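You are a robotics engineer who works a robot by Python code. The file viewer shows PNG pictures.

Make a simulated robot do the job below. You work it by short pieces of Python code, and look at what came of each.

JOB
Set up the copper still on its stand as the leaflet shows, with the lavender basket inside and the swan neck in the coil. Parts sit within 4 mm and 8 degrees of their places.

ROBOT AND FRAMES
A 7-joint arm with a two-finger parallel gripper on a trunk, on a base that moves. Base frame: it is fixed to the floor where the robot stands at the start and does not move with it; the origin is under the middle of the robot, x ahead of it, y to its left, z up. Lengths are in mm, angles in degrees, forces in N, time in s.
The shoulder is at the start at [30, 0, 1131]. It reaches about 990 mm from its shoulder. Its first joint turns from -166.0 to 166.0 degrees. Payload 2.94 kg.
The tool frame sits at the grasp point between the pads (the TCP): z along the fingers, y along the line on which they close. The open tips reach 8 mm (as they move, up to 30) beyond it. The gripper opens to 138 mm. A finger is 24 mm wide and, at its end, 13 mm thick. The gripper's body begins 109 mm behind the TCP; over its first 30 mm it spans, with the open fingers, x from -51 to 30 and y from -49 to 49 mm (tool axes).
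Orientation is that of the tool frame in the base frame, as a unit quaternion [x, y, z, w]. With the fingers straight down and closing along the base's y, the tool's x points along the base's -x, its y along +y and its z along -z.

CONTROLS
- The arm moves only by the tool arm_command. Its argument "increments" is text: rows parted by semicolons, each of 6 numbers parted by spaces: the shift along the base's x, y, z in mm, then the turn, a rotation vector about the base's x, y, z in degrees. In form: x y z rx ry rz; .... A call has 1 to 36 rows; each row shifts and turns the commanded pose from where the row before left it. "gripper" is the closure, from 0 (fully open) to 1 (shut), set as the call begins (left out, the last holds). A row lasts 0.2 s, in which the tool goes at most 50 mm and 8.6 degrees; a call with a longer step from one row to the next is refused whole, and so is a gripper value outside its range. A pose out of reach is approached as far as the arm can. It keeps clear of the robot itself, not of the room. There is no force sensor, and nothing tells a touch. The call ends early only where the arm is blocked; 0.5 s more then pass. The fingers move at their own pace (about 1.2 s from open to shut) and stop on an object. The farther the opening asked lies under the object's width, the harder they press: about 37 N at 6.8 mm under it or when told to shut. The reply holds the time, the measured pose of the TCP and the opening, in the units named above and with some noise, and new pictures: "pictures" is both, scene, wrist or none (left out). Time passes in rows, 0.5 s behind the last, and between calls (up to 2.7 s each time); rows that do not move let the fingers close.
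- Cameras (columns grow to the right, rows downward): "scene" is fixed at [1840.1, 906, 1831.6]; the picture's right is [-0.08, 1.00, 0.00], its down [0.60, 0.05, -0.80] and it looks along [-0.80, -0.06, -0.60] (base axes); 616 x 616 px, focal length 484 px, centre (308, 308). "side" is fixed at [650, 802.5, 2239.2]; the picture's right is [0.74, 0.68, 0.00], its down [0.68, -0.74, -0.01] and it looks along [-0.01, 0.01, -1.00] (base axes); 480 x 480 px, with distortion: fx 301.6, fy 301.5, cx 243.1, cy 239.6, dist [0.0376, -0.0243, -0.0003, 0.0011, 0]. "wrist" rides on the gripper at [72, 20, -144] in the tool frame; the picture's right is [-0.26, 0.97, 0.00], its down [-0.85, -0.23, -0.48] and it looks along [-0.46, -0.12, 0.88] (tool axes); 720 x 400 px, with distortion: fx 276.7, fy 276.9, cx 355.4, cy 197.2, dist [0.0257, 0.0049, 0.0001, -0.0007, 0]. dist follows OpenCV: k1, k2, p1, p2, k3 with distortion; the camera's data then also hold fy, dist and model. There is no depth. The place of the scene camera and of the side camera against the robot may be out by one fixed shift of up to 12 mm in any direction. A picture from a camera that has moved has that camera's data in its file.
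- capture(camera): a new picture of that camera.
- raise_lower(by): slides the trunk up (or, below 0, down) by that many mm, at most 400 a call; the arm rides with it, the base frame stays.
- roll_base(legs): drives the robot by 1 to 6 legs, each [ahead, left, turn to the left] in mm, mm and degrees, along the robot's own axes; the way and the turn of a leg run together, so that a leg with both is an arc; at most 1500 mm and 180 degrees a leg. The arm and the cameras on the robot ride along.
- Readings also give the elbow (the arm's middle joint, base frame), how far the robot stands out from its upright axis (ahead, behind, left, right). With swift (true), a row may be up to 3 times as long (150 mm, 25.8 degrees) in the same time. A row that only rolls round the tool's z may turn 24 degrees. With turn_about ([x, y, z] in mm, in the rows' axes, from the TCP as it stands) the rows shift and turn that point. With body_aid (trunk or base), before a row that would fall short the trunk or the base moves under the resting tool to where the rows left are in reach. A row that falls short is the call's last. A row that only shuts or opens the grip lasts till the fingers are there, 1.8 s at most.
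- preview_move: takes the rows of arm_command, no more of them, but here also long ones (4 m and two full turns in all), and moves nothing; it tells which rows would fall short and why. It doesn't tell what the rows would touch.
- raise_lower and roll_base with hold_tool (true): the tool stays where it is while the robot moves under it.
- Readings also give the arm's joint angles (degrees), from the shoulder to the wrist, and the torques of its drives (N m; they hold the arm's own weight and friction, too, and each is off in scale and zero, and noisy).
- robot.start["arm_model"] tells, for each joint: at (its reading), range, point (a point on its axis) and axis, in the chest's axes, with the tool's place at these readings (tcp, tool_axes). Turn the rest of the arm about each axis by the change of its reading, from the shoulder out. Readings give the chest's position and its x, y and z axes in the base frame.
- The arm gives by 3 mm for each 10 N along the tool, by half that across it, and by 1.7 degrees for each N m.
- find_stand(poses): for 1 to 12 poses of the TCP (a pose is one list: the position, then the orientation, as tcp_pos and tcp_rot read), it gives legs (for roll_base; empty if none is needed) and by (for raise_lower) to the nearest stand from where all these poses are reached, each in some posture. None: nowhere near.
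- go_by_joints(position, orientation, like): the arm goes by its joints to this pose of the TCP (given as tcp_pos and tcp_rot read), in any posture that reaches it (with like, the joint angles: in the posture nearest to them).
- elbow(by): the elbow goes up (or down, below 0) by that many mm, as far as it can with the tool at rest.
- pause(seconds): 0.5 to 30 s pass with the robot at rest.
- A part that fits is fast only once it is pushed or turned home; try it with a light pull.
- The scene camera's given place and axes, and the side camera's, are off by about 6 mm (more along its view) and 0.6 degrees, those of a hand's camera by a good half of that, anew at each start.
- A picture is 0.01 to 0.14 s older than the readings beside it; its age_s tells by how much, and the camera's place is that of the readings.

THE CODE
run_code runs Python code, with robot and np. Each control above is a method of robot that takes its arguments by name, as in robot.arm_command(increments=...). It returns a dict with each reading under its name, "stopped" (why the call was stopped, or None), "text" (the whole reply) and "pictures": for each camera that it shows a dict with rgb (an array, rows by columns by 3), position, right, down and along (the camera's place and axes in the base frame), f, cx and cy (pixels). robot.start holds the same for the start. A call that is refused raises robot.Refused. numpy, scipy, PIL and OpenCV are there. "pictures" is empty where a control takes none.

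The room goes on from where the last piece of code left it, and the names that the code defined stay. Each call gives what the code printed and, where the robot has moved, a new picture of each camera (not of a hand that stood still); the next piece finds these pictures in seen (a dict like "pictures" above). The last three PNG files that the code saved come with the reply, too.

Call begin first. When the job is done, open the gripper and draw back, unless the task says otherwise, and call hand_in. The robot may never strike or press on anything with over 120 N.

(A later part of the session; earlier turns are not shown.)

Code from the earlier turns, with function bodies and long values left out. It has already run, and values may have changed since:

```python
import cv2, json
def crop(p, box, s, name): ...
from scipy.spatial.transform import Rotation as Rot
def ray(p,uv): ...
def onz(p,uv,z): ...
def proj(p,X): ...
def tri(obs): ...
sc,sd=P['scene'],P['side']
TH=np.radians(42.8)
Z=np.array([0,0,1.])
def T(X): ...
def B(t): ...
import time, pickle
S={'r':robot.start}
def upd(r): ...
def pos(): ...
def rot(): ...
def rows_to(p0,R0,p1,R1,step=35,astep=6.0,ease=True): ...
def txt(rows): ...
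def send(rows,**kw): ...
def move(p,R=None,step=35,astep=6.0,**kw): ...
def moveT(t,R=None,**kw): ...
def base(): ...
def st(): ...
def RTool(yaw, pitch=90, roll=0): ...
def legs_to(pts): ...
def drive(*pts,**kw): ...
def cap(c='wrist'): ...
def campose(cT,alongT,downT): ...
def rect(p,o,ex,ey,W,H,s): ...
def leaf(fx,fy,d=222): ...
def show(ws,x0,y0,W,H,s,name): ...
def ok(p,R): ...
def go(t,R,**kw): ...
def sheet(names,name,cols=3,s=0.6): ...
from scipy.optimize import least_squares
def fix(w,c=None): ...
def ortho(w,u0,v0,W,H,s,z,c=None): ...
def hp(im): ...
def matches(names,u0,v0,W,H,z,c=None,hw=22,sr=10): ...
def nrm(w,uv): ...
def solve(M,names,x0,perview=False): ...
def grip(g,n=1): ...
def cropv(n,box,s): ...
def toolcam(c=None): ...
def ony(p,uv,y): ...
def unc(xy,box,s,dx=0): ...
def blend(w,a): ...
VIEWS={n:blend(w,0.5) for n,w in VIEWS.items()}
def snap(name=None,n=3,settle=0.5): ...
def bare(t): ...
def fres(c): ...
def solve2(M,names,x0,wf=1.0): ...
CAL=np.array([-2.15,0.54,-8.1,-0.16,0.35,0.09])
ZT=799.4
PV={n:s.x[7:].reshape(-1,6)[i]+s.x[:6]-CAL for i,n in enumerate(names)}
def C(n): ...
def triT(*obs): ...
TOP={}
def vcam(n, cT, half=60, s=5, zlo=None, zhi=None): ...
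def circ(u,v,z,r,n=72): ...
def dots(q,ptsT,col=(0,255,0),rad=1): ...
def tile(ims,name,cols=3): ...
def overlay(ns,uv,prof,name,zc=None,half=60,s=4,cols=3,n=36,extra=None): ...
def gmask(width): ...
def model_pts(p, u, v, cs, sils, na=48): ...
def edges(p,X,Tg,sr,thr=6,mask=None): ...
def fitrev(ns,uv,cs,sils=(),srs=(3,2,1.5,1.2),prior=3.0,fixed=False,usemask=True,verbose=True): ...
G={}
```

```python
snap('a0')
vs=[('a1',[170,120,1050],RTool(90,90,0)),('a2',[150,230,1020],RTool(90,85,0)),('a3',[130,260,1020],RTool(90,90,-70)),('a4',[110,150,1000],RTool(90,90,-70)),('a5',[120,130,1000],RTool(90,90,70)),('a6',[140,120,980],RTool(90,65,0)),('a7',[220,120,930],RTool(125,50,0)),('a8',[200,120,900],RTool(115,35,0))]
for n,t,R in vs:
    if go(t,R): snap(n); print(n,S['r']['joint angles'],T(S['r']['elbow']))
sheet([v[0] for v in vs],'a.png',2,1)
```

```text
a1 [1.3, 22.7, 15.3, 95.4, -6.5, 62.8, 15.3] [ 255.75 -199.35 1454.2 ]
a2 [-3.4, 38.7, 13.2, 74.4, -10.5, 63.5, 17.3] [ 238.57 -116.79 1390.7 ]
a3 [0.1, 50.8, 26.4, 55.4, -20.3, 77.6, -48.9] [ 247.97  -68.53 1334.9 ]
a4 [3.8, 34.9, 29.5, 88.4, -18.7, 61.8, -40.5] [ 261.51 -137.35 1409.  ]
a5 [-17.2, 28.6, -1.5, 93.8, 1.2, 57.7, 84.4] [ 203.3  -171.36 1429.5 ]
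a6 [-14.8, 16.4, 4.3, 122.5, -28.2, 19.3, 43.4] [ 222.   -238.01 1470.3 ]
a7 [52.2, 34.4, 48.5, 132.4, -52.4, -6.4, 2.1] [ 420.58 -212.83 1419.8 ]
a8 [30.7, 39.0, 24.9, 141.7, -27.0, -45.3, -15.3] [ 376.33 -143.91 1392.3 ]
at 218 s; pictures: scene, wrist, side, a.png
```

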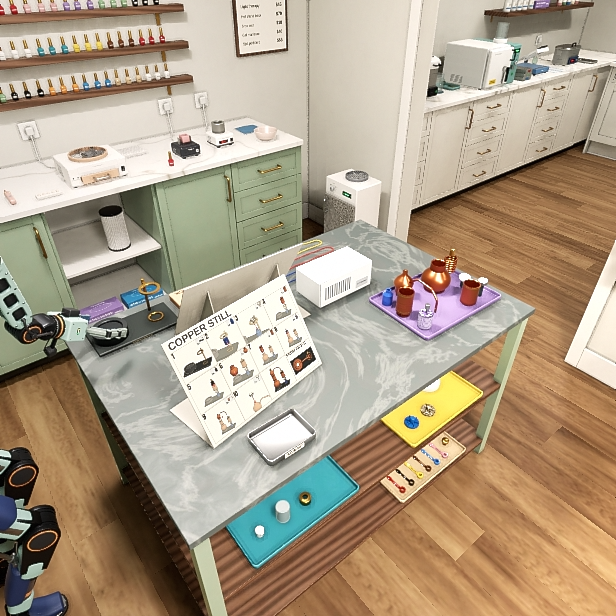

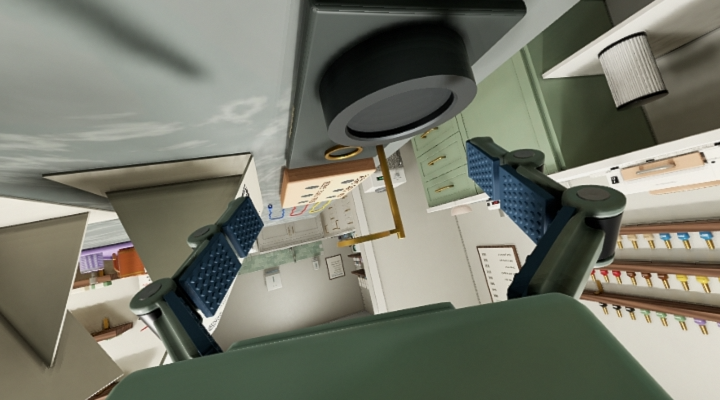

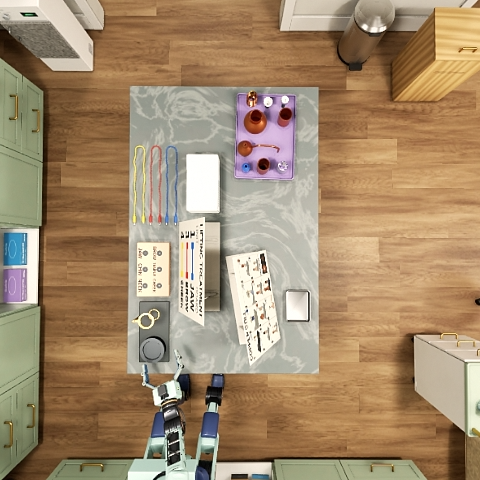

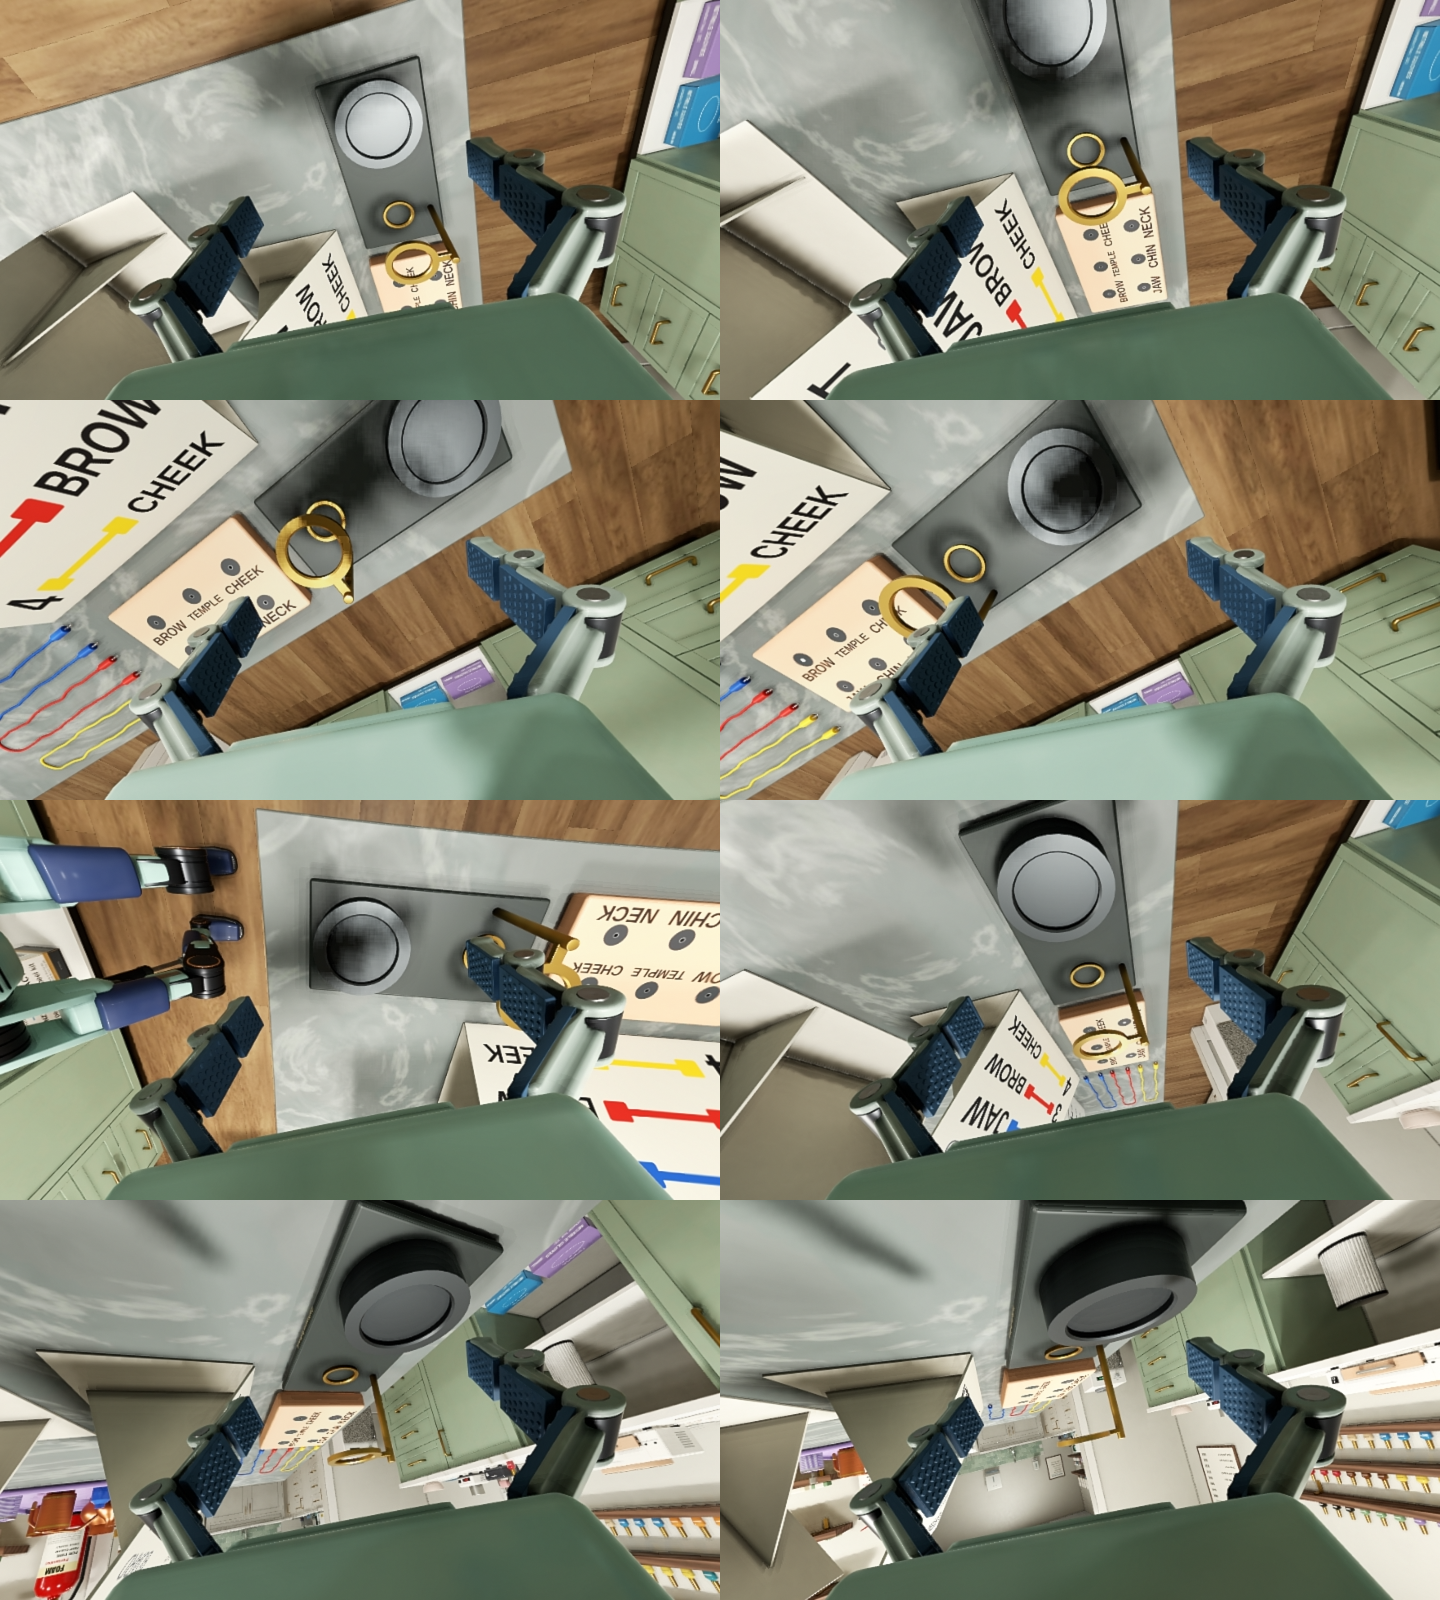

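```python
print('burner',triT(('a1',(378,125)),('a4',(341,87)),('a5',(362,147)),('a6',(336,88)),('a7',(406,109))))
print('low',triT(('a1',(399,214)),('a2',(366,150)),('a3',(326,121)),('a4',(245,163)),('a6',(367,175)),('a7',(340,176))))
print('high',triT(('a1',(414,262)),('a2',(372,196)),('a3',(313,150)),('a6',(380,244)),('a7',(355,257))))
print('post top',triT(('a2',(427,191)),('a3',(348,198)),('a5',(573,145)),('a1',(457,260))))
print('sign corner',triT(('a1',(335,231)),('a2',(294,173)),('a3',(258,41)),('a4',(171,89)),('a6',(302,191))))
X,e=tri([(sc,(176,337)),(sd,(179,311))]);print(T(X),e)
X,e=tri([(sc,(184.5,289.5)),(sd,(204,326))]);print('sign top',T(X),e)
X,e=tri([(sc,(300.5,243)),(sd,(205,217))]);print('sign top far',T(X),e)
print('table corner',T(onz(C('a5'),(257,9),ZT)),T(onz(C('a3'),(572,69),ZT)))
print('panel',triT(('a3',(235,115)),('a4',(160,160)),('a7',(273,202))))
```

```text
burner (array([146.77, 138.72, 834.14]), [0.6, 3.7, 2.2, 0.3, 2.6])
low (array([146.4 , 292.89, 819.58]), [0.3, 1.0, 0.3, 0.7, 0.7, 2.1])
high (array([146.22, 293.41, 933.07]), [2.5, 1.1, 2.5, 0.5, 1.1])
post top (array([ 94.44, 293.84, 944.14]), [0.3, 1.0, 0.6, 0.8])
sign corner (array([256.22, 303.33, 808.66]), [3.0, 1.1, 2.2, 2.2, 4.4])
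[244.03 295.2  779.48] [2.4, 2.4]
sign top [ 398.04  296.78 1056.26] [1.4, 1.4]
sign top far [ 397.56  715.62 1058.17] [6.2, 6.2]
table corner [ 18.21  18.2  799.4 ] [ 19.15  16.03 799.4 ]
panel (array([216.87, 381.41, 817.34]), [0.7, 8.8, 9.4])
at 218 s; pictures: none, as the robot has not moved
```

```python
An=['a%d'%i for i in range(1,9)]
G['burner']=fitrev(An,(146.7,138.7),[(838,54,'a'),(838,41,'a'),(810,54,'f')],[(0,2)],srs=(4,3,2,1.5))
overlay(['a1','a4','a5','a6','a7','a8'],*G['burner'],'a.png',half=70,s=3.3)
G['high']=fitrev(['a1','a2','a3','a4','a6','a7','a8'],(146.3,293),[(936,33,'b'),(936,24,'f'),(930,33,'f'),(930,24,'b')],srs=(4,3,2,1.5))
overlay(['a1','a2','a3','a6','a7','a8'],*G['high'],'b.png',half=60,s=3.8)
G['low']=fitrev(['a1','a2','a3','a4','a6','a7','a8'],(146.3,293),[(815,24,'b'),(815,19.5,'f'),(811,24,'f')],srs=(3,2,1.5))
overlay(['a1','a2','a4','a6','a7','a8'],*G['low'],'c.png',half=40,s=5.5)
```

```text
uv [146.87 139.06] z,r [[848.3, 55.8], [840.6, 40.6], [813.7, 55.5]] med px 0.38
uv [146.54 292.97] z,r [[937.9, 32.9], [937.6, 25.5], [930.7, 32.9], [931.1, 24.8]] med px 0.39
uv [146.8 294. ] z,r [[819.1, 20.4], [817.5, 20.7], [815.9, 24.2]] med px 0.37
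at 218 s; pictures: a.png, b.png, c.png
```

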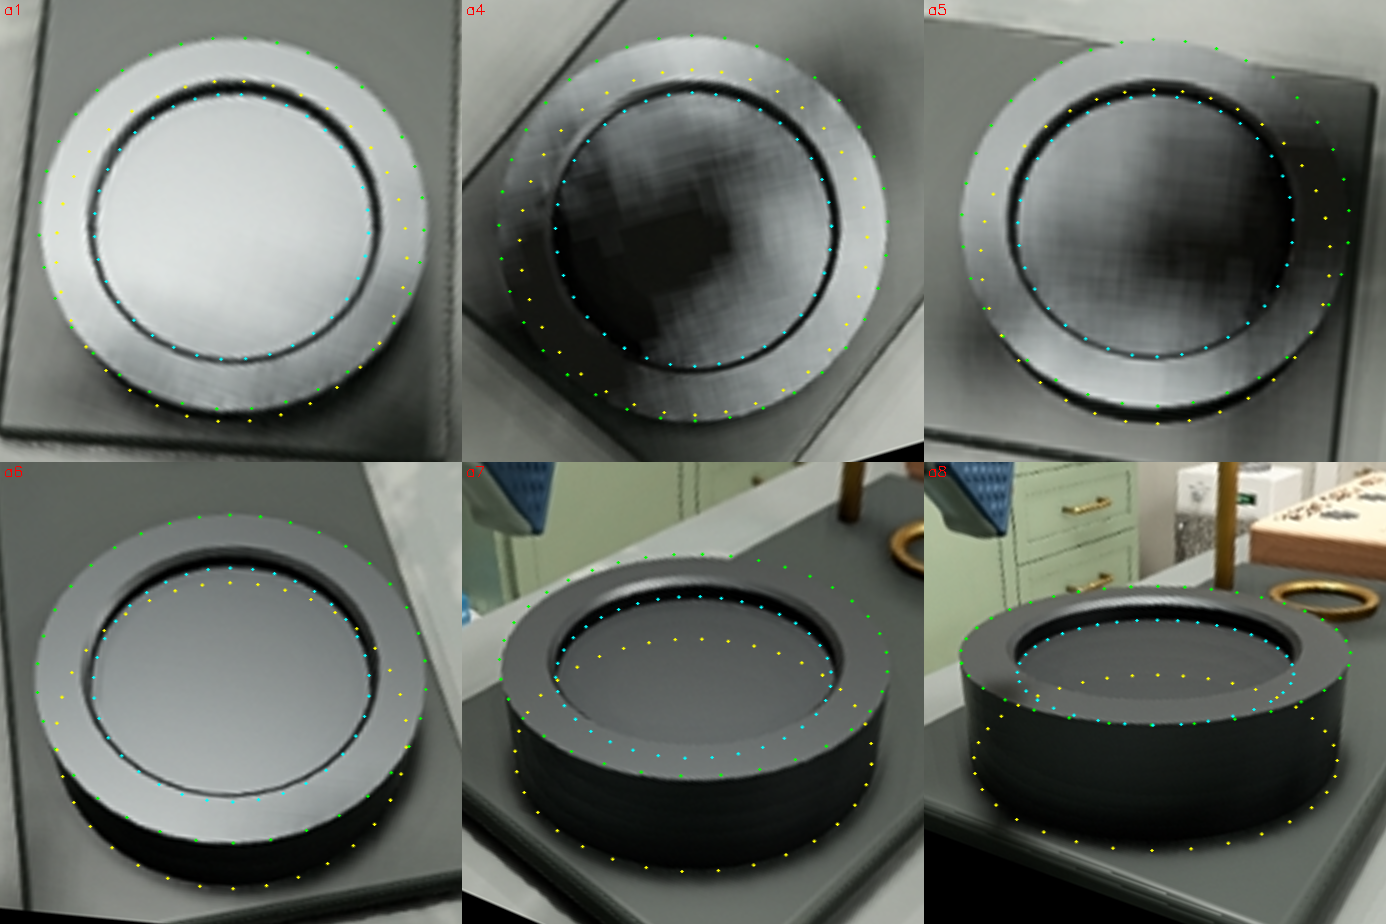

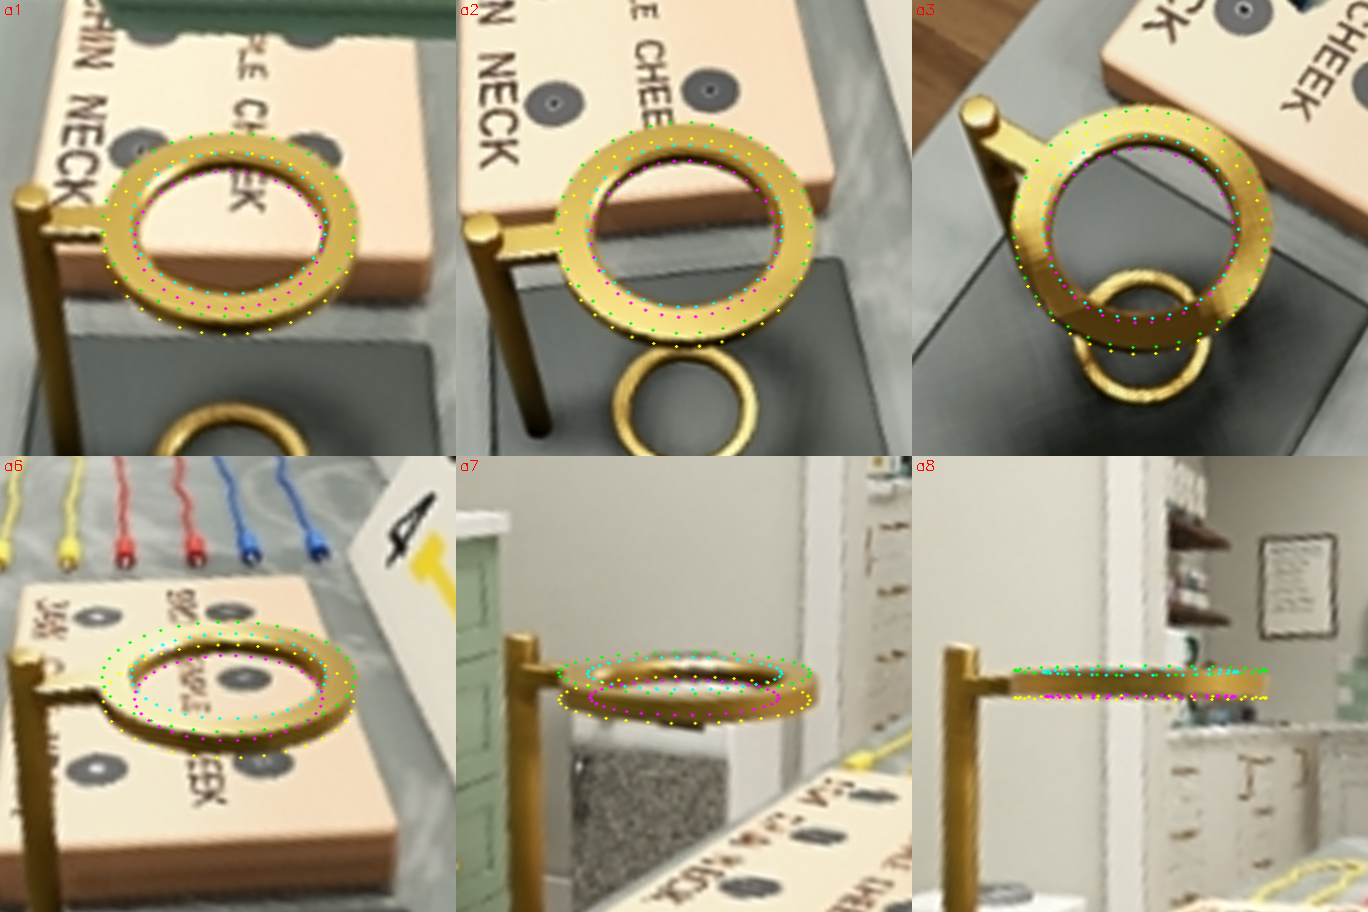

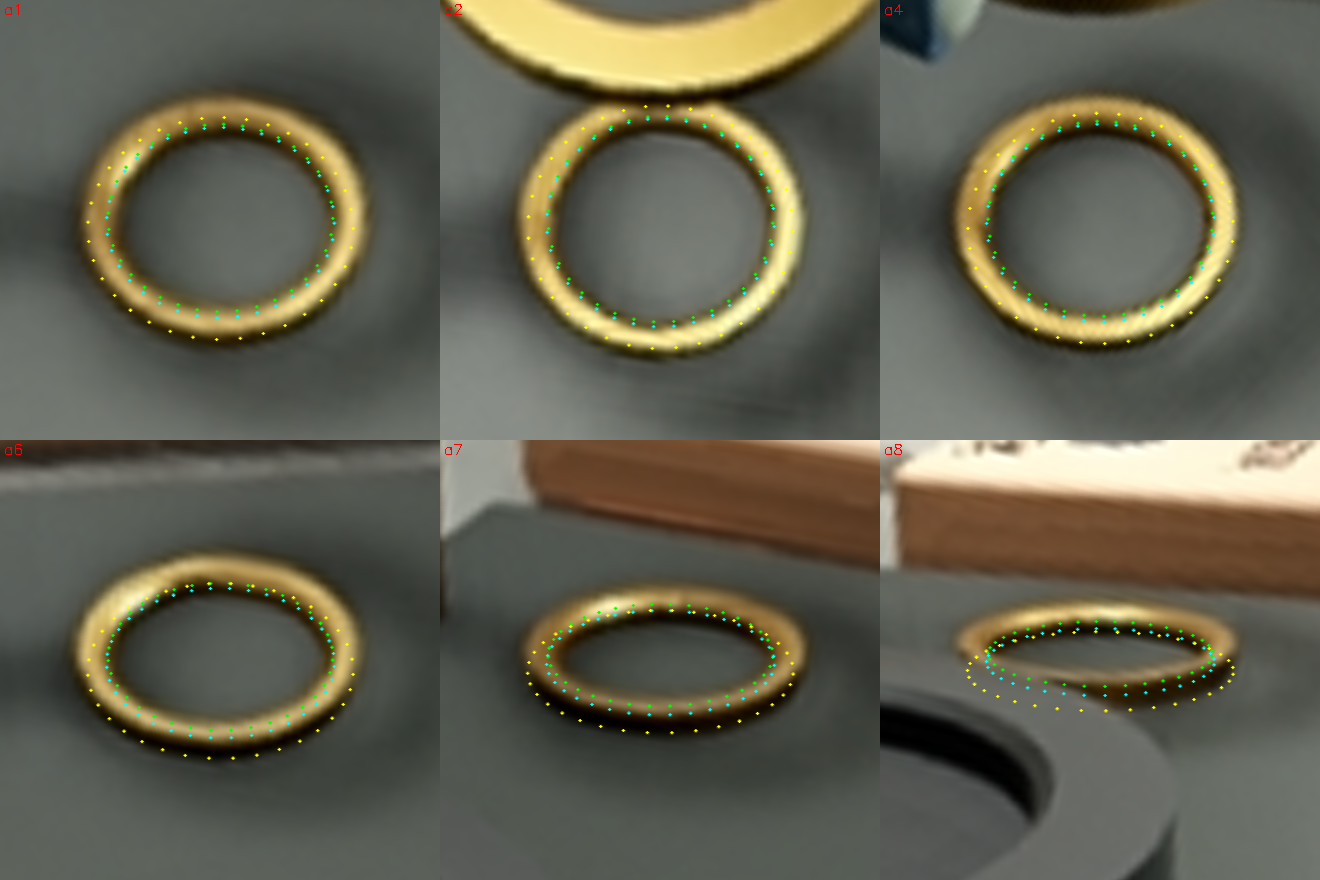

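```python
def sidegrid(n,uv,z0,z1,hw,s=5,step=10):
    # picture mapped onto the upright plane through the axis, facing the camera
    p=C(n);cam=T(p['position']);d=np.array([uv[0]-cam[0],uv[1]-cam[1],0]);d/=np.linalg.norm(d);r=np.cross(d,Z)
    im=rect(p,np.array([uv[0],uv[1],z1])-r*hw,r,-Z,2*hw,z1-z0,s).copy()
    for z in np.arange(np.ceil(z0/step)*step,z1,step):
        y=int(round((z1-z)*s));cv2.line(im,(0,y),(25,y),(0,255,0),1);cv2.putText(im,'%d'%z,(27,y+4),0,0.4,(0,255,0),1);cv2.line(im,(int(hw*s)-4,y),(int(hw*s)+4,y),(0,255,0),1)
    return im
tile([sidegrid(n,(94.4,293.8),800,950,30,6) for n in ['a6','a7','a8']],'a.png')
ims=[]
for zz in [816]:
  for n in ['a1','a3','a4','a6','a7','a5']:
    im,m=ortho(VIEWS[n],50,50,200,340,2.2,zz); 
    for uu in (76.5,217): cv2.line(im,(int((uu-50)*2.2),0),(int((uu-50)*2.2),740),(0,255,0),1)
    for vv in (77,361): cv2.line(im,(0,int((vv-50)*2.2)),(440,int((vv-50)*2.2)),(0,255,0),1)
    ims.append(im)
tile(ims,'b.png',3)
tile([sidegrid(n,G[k][0],795,935,45,5) for n,k in [('s4','funnel'),('s4','coil'),('s4','bucket'),('t1','column'),('s0','head'),('t1','basket')]],'c.png')
```

```text
at 218 s; pictures: a.png, b.png, c.png
```

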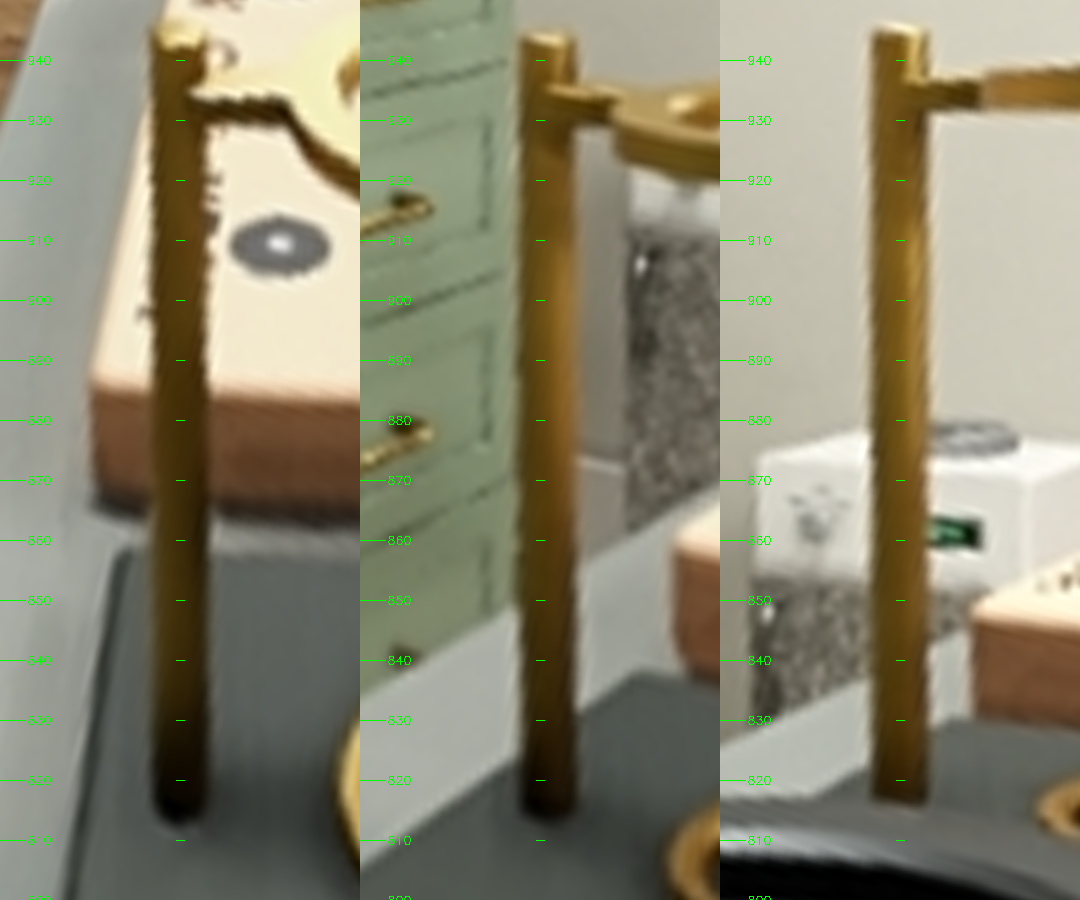

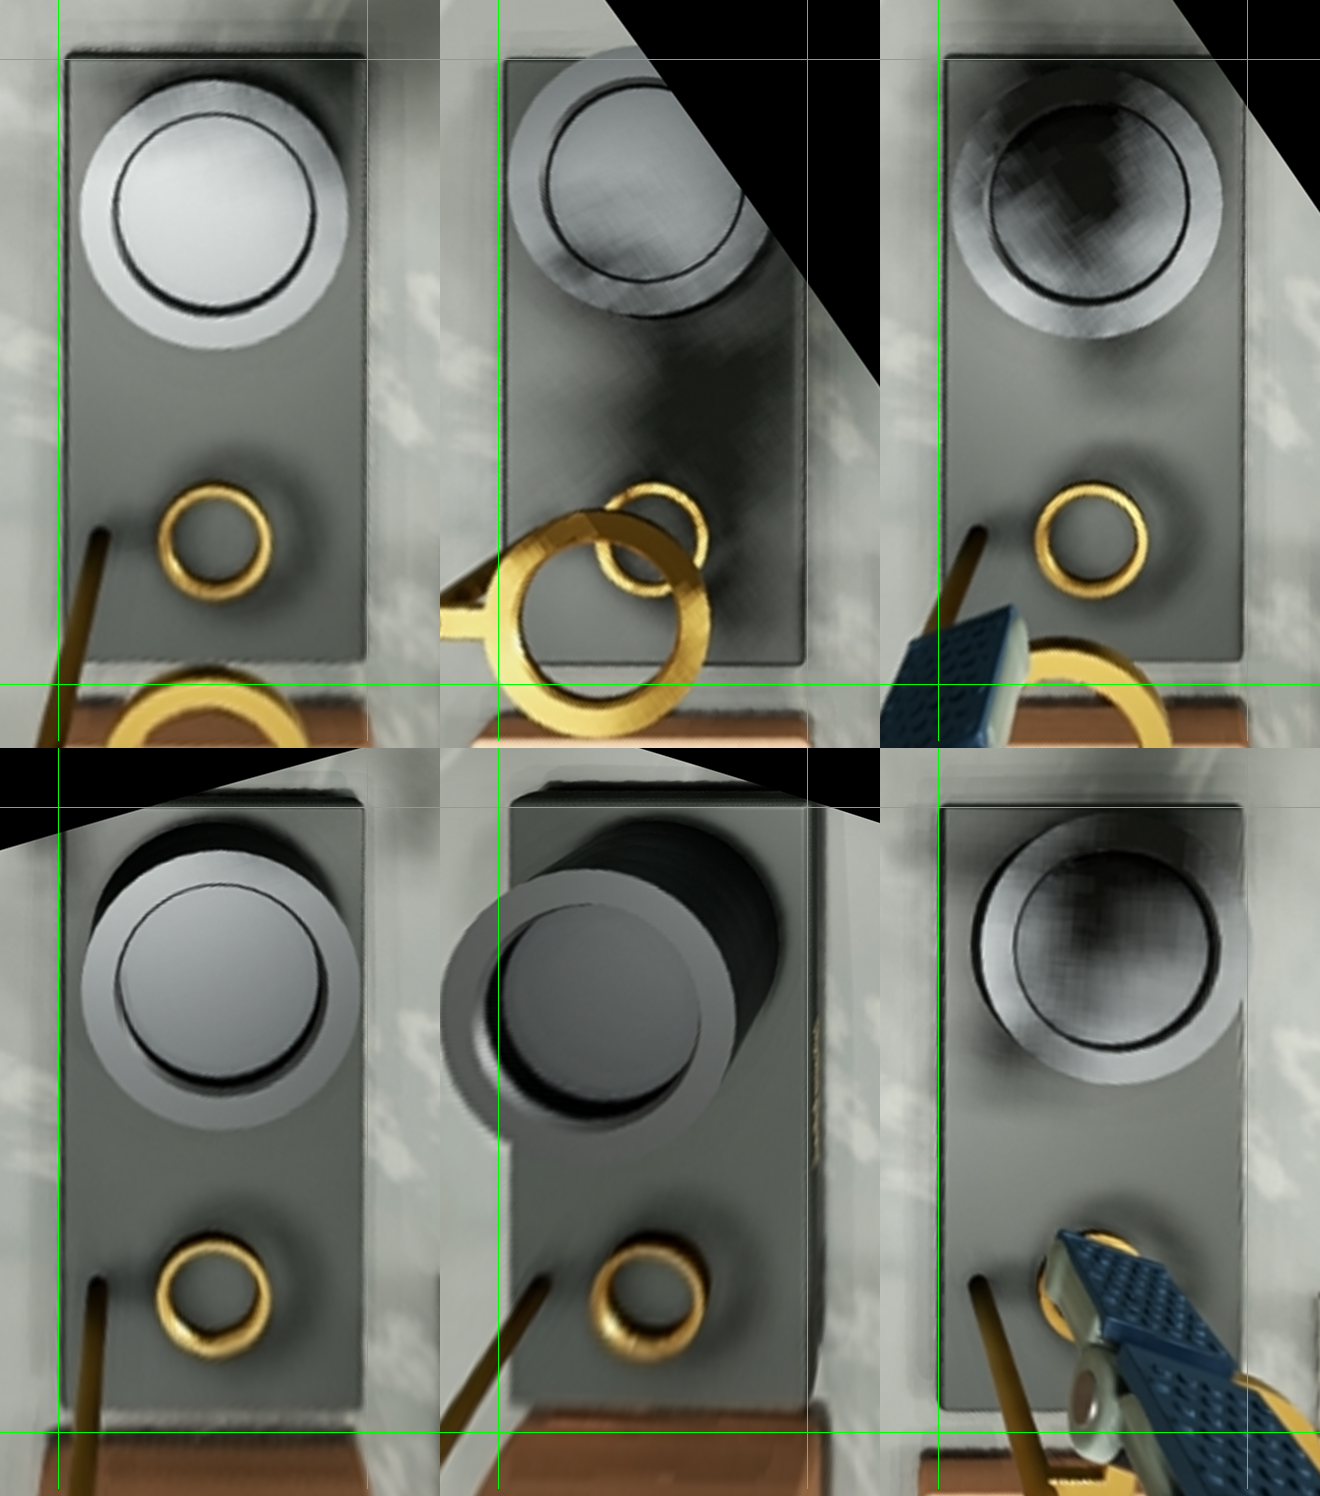

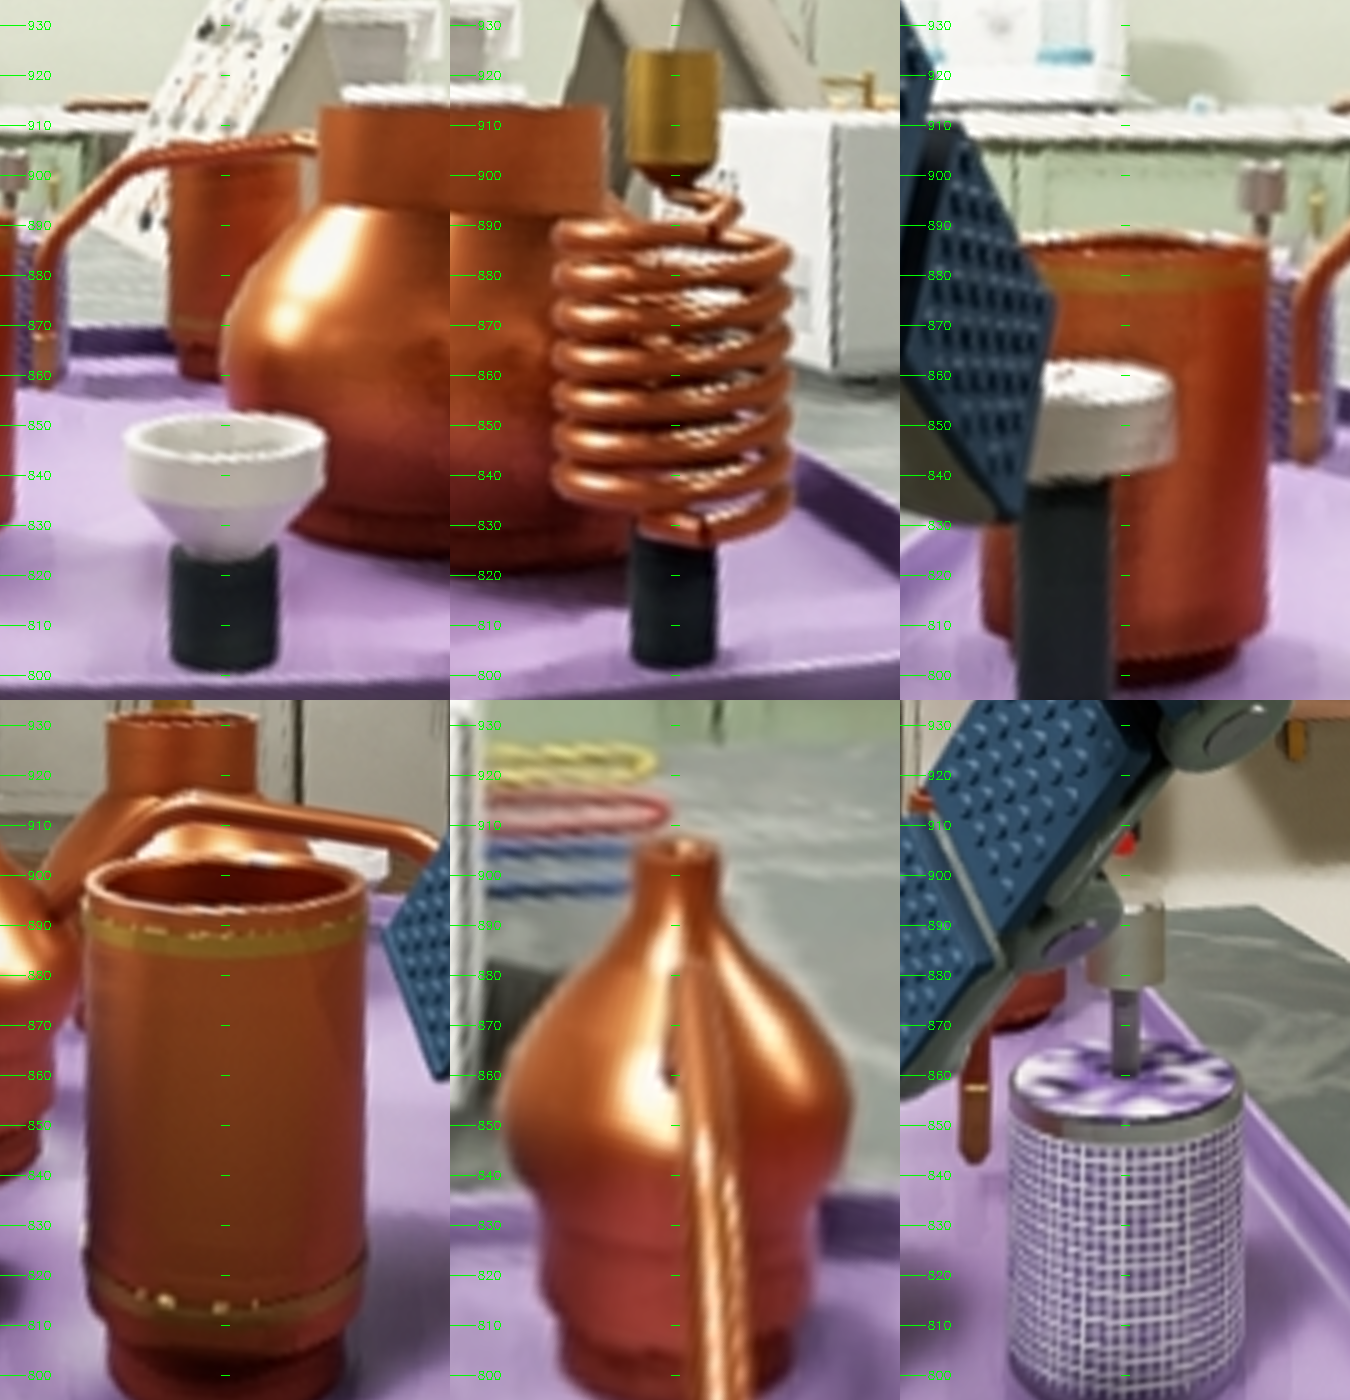

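```python
AM=robot.start['arm_model']; Q0=np.array(AM['at']);AX=np.array(AM['axis']);AX/=np.linalg.norm(AX,axis=1)[:,None];PT=np.array(AM['point']);LIM=np.array(AM['range'])
def fk(q):
    R=np.eye(3);t=np.zeros(3);pts=[]
    for i in range(7):
        pts.append(R@PT[i]+t)
        Ri=cv2.Rodrigues(AX[i]*np.radians(q[i]-Q0[i]))[0]; t=t+R@(PT[i]-Ri@PT[i]); R=R@Ri
    return R@np.array(AM['tcp'])+t, R@np.array(AM['tool_axes']).T, np.array(pts)
def chest(b,cz): 
    return B([b[0],b[1],cz]), Rot.from_euler('z',b[2]+np.degrees(TH),degrees=True).as_matrix()
def ik(tT,R,b=None,cz=None,q0=None,n=12,seed=0):
    b=base() if b is None else b; cz=S['r']['chest position'][2] if cz is None else cz
    c,Rc=chest(b,cz); p=Rc.T@(B(tT)-c); Rm=Rc.T@R.as_matrix(); rng=np.random.default_rng(seed); out=[]
    mid=LIM.mean(1);hr=(LIM[:,1]-LIM[:,0])/2
    for k in range(1 if q0 is not None else n):
        s0=np.clip(q0,LIM[:,0]+1,LIM[:,1]-1) if q0 is not None else np.r_[rng.uniform(-40,40),30,rng.uniform(-40,40),80,rng.uniform(-150,150),rng.uniform(-90,90),rng.uniform(-160,160)]
        def f(q):
            a,M,_=fk(q); return np.r_[a-p,300*Rot.from_matrix(M@Rm.T).as_rotvec(),0.6*((q-mid)/hr)**3,q[2]/150.]
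        s=least_squares(f,s0,bounds=(LIM[:,0],LIM[:,1]),max_nfev=80)
        if np.linalg.norm(s.fun[:6])<1 and not any(np.abs(s.x-o[1]).max()<15 for o in out):
            out.append((s.cost,s.x,T(c+Rc@fk(s.x)[2][3])))
    return sorted(out,key=lambda o:o[0])
def pik(*a,**k):
    o=ik(*a,**k)
    for c,q,e in o: print('  cost %.2f'%c,q.round(0),'elbow',e.round(0))
    if not o: print('  none')
    return o
a,Mx,_=fk(S['r']['joint angles']);c,Rc=chest(base(),S['r']['chest position'][2]);print(c+Rc@a-pos())
tc=toolcam()
for g,xy,wd in [(0.25,(948-728,128),104.2),(0.5,(257,478-364),69),(0.7,(1013-728,470-364),40.5),(0.85,(303,829-728),20.9)]:
    o,r=ray(tc,unc(xy,(120,90),1.4)); print(wd,o+r*(12-o[0])/r[0], ony(tc,unc(xy,(120,90),1.4),-wd/2))
print('tray rim',triT(('t0',(422,93)),('t1',(419,118)),('t7',(336,226))),triT(('t0',(143,32)),('t1',(69,116)),('t2',(235,57))))
print('box',triT(('t0',(456,196)),('t4',(450,199))))
print('bottle pick');pik([571,963,843],RTool(85,30,180),b=(1240,780,180))
print('bottle place');
for b in [(100,-340,90),(300,-340,90),(700,-340,130)]: print(b);pik([153,281,855],RTool(120,30,180),b=b)
print('funnel pick');
for b in [(1250,1450,180),(1150,1650,200)]: print(b);pik([674,1296,838],RTool(265,10,180),b=b,cz=1050)
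print('funnel place');
for b in [(100,-340,90),(700,-340,130)]: print(b);pik([153,281,900],RTool(120,10,180),b=b,cz=1050)
```

```text
[-3.24 -5.55  0.46]
104.2 [ 12.   -52.17  18.84] [ 12.06 -52.1   18.68]
69 [ 12.   -34.31  24.99] [ 11.77 -34.5   25.63]
40.5 [ 12.   -19.96  26.11] [ 11.53 -20.25  27.42]
20.9 [ 12.   -10.78  26.62] [ 12.7  -10.45  24.65]
tray rim (array([521.26, 937.48, 810.53]), [1.3, 1.6, 0.7]) (array([797.43, 935.9 , 805.45]), [0.9, 0.7, 0.7])
box (array([ 473.61, 1024.77,  879.65]), [32.0, 32.0])
bottle pick
  cost 0.03 [ -8.  80.  -8.  47. -53.  77. -55.] elbow [ 852.  736. 1160.]
  cost 0.08 [ -3.  80.   5.  47. 115. -81. 127.] elbow [ 850.  761. 1160.]
  cost 0.33 [ -28.   99.  -79.   47. -154.  -70.   96.] elbow [ 881.  645. 1066.]
bottle place
(100, -340, 90)
  cost 0.03 [ 29.  53.   6. 114. 117.  49.  11.] elbow [ 247.  -40. 1322.]
  cost 0.04 [ 42.  55.  21. 114. 116.  39.   4.] elbow [ 302.  -69. 1309.]
  cost 0.11 [ 73.  81.  60. 114.  -9.  -8. 100.] elbow [ 433. -176. 1174.]
  cost 0.13 [  -8.   62.  -37.  114.  -51.  -77. -149.] elbow [  75.   20. 1278.]
  cost 0.13 [ 69.  75.  54. 114. -43. -11. 139.] elbow [ 419. -157. 1207.]
  cost 0.24 [  77.   88.   66.  114. -141.   11. -133.] elbow [ 443. -196. 1130.]
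(300, -340, 90)
  cost 0.10 [ 34.  64.  42. 120. -15. -39. 138.] elbow [ 466.  -19. 1268.]
  cost 0.11 [ -41.   63.  -41.  120.  -27.  -68. -141.] elbow [  98.  -45. 1272.]
  cost 0.13 [ -5.  51.  -1. 120. 152.  53.   6.] elbow [ 273.  -10. 1332.]
  cost 0.36 [  55.   97.   71.  120. -164.   39. -107.] elbow [ 573.  -79. 1080.]
(700, -340, 130)
  cost 0.06 [ 13.  69.  29.  81.  35. -38. 131.] elbow [ 507.  -17. 1234.]
  cost 0.08 [ -35.   76.  -46.   81.   -7.  -19. -121.] elbow [ 345. -199. 1196.]
  cost 0.09 [   1.   65.   11.   81. -146.   31.  -32.] elbow [ 461.  -57. 1254.]
  cost 0.24 [-42.  85. -62.  81. 156.  23.  91.] elbow [ 329. -234. 1144.]
funnel pick
(1250, 1450, 180)
  cost 0.02 [23. 65. 16. 88. 68. 75. 31.] elbow [ 903. 1576. 1170.]
  cost 0.11 [  23.   65.   16.   88. -112.  -75. -149.] elbow [ 903. 1576. 1170.]
  cost 0.14 [  39.   73.   39.   88. -133.  -60. -139.] elbow [ 932. 1654. 1131.]
  cost 0.15 [   3.   65.  -13.   88.  -92.  -93. -153.] elbow [ 881. 1476. 1173.]
  cost 0.39 [ 57. 106.  82.  88. 157. -52. -93.] elbow [1006. 1721.  944.]
(1150, 1650, 200)
  cost 0.02 [ 22.  58.  15. 110.  96.  66.  11.] elbow [ 799. 1644. 1212.]
  cost 0.04 [ 44.  68.  40. 110.  81.  44.  12.] elbow [ 798. 1757. 1160.]
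  cost 0.20 [ -13.   62.  -27.  110.  -64.  -96. -160.] elbow [ 837. 1471. 1195.]
  cost 0.22 [  57.   84.   58.  110. -126.  -25. -154.] elbow [ 818. 1835. 1072.]
  cost 0.32 [ 68. 109.  77. 110. 141. -20. -75.] elbow [ 869. 1867.  925.]
funnel place
(100, -340, 90)
  cost 0.04 [ 40.  47.  15. 119. 116.  64.   8.] elbow [ 278.  -87. 1272.]
  cost 0.16 [  10.   48.  -20.  119.  -55.  -84. -160.] elbow [ 162.  -27. 1267.]
  cost 0.18 [ 86.  94.  75. 119. -20.  -5. 101.] elbow [ 455. -251. 1019.]
  cost 0.19 [  -8.   56.  -41.  119.  -45.  -97. -149.] elbow [  79.    4. 1227.]
  cost 0.20 [ 84.  89.  72. 119. -54.  -8. 137.] elbow [ 455. -243. 1048.]
  cost 0.23 [ 82.  82.  68. 119. -67. -14. 155.] elbow [ 451. -230. 1085.]
  cost 0.34 [  87.   99.   79.  119. -143.    6. -140.] elbow [ 453. -258.  988.]
(700, -340, 130)
  cost 0.09 [ 19.  64.  37.  91.  16. -57. 139.] elbow [ 539.  -13. 1184.]
  cost 0.12 [ -43.   74.  -56.   91.   18.  -34. -137.] elbow [ 335. -248. 1129.]
  cost 0.14 [ -18.   57.  -16.   91. -156.   45.   -0.] elbow [ 413. -140. 1216.]
at 218 s; pictures: none, as the robot has not moved
```

```python
def joints_to(t,R,like):
    r=upd(robot.go_by_joints(position=B(t).tolist(),orientation=R.as_quat().tolist(),like=[float(x) for x in like])); return r
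def ahead(d,z,left=0):
    b=base();a=np.radians(b[2]);return np.array([b[0]+d*np.cos(a)-left*np.sin(a),b[1]+d*np.sin(a)+left*np.cos(a),z])
go([210,90,1050],RTool(105,55,0))
go(ahead(420,1200),RTool(90,90,0))
st();print(T(S['r']['elbow']))
drive((912,-420,90),(1320,0,180),(1250,790,180))
o=pik([680,930,1200],RTool(90,30,180))
```

```text
move err [ 2.93 -1.38  1.4 ]
t 222.8 tcpT [ 258.72   20.06 1201.3 ] w 137.9 base [ 254.64 -398.8    89.6 ] chest z 1131.9
  toolx [-0.001, -1.0, -0.002] toolz [-0.01, 0.002, -1.0] q [81.1, 19.2, 98.4, 98.8, -18.7, 84.2, 19.2] out [467.0, 283.0, 292.0, 283.0]
[ 364.41 -316.46 1473.8 ]
base [ 938.65 -419.58   90.  ] want (912, -420, 90)
base [1340.63   23.34 -179.8 ] want (1320, 0, 180)
base [1252.66  780.66 -179.8 ] want (1250, 790, 180)
  cost 0.03 [-17.  30. -12.  80. -54.  84. -70.] elbow [1019.  724. 1425.]
  cost 0.04 [-31.  34. -33.  80. -44.  78. -76.] elbow [1022.  682. 1416.]
  cost 0.08 [-11.  30.  -3.  80. 123. -86. 112.] elbow [1017.  741. 1426.]
  cost 0.14 [-50.  51. -74.  80. -11.  67. -96.] elbow [1013.  582. 1350.]
  cost 0.40 [ -50.   74. -102.   80. -155.  -70.   59.] elbow [ 979.  536. 1240.]
at 243 s; pictures: scene, wrist, side
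```

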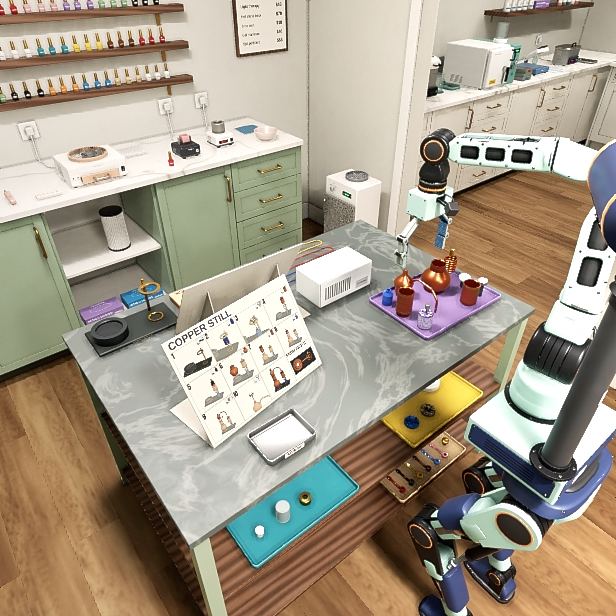

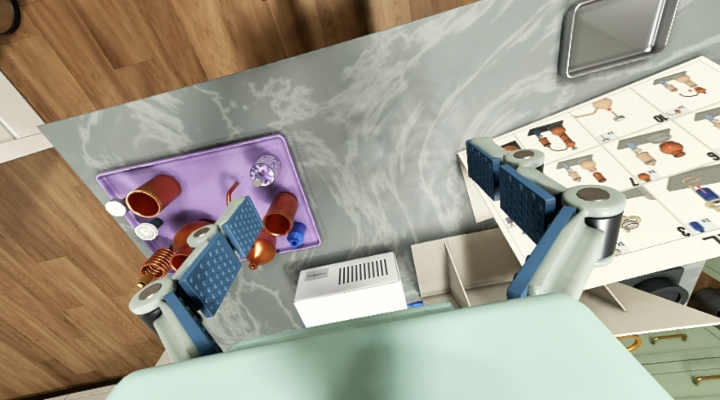

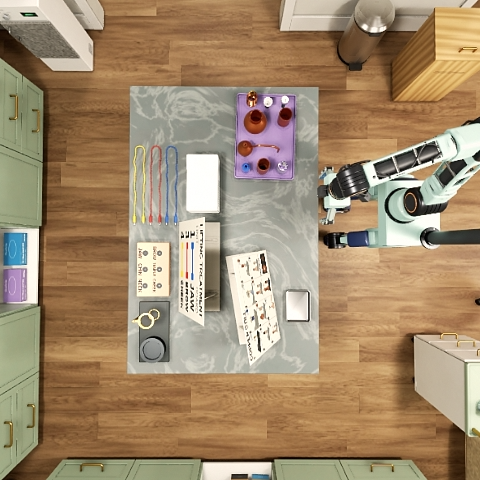

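```python
def gw(w): return float(np.clip(1-w/138.1,0,1))
joints_to([680,980,1200],RTool(88,30,180),[-17,30,-12,80,-54,84,-70]); st()
grip(gw(54))
Rb=RTool(85,30,180)
if go([590,963,1050],Rb): st(); print(T(S['r']['elbow']))
if go([571,963,960],Rb): st(); print(T(S['r']['elbow']))
w=snap('b0')
def prof(k,arcs): return [(z,r,a) for (z,r),a in zip(G[k][1],arcs)]
uv,_=fitrev(['b0'],G['bottle'][0],prof('bottle','baff'),[(2,3)],srs=(6,4,2,1.2),fixed=True,usemask=False)
overlay(['b0'],uv,G['bottle'][1],'a.png',half=70,s=5,cols=1)
```

```text
t 246.4 tcpT [ 679.06  979.4  1200.7 ] w 137.9 base [1252.65  780.8  -179.8 ] chest z 1131.9
  toolx [0.017, 0.499, 0.866] toolz [0.034, 0.866, -0.5] q [-12.9, 30.5, -13.9, 80.6, -53.9, 80.7, -72.1] out [664.0, 283.0, 292.0, 283.0]
t 249.8 tcpT [ 590.55  962.56 1047.2 ] w 54.1 base [1252.65  780.8  -179.8 ] chest z 1131.9
  toolx [0.039, 0.501, 0.864] toolz [0.072, 0.861, -0.503] q [-10.2, 56.9, -12.1, 59.0, -49.7, 80.8, -66.7] out [726.0, 283.0, 292.0, 283.0]
[ 902.39  728.85 1301.8 ]
t 251.5 tcpT [570.05 961.91 961.2 ] w 54.1 base [1252.65  780.8  -179.8 ] chest z 1131.9
  toolx [0.047, 0.5, 0.865] toolz [0.073, 0.862, -0.502] q [-9.2, 68.4, -11.9, 50.8, -48.9, 79.4, -63.2] out [747.0, 283.0, 292.0, 283.0]
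[ 877.42  730.44 1231.9 ]
uv [573.18 977.54] z,r [[863.6, 9.4], [862.7, 6.1], [845.2, 18.8], [804.3, 18.5]] med px 0.13
at 252 s; pictures: scene, wrist, side, a.png
```

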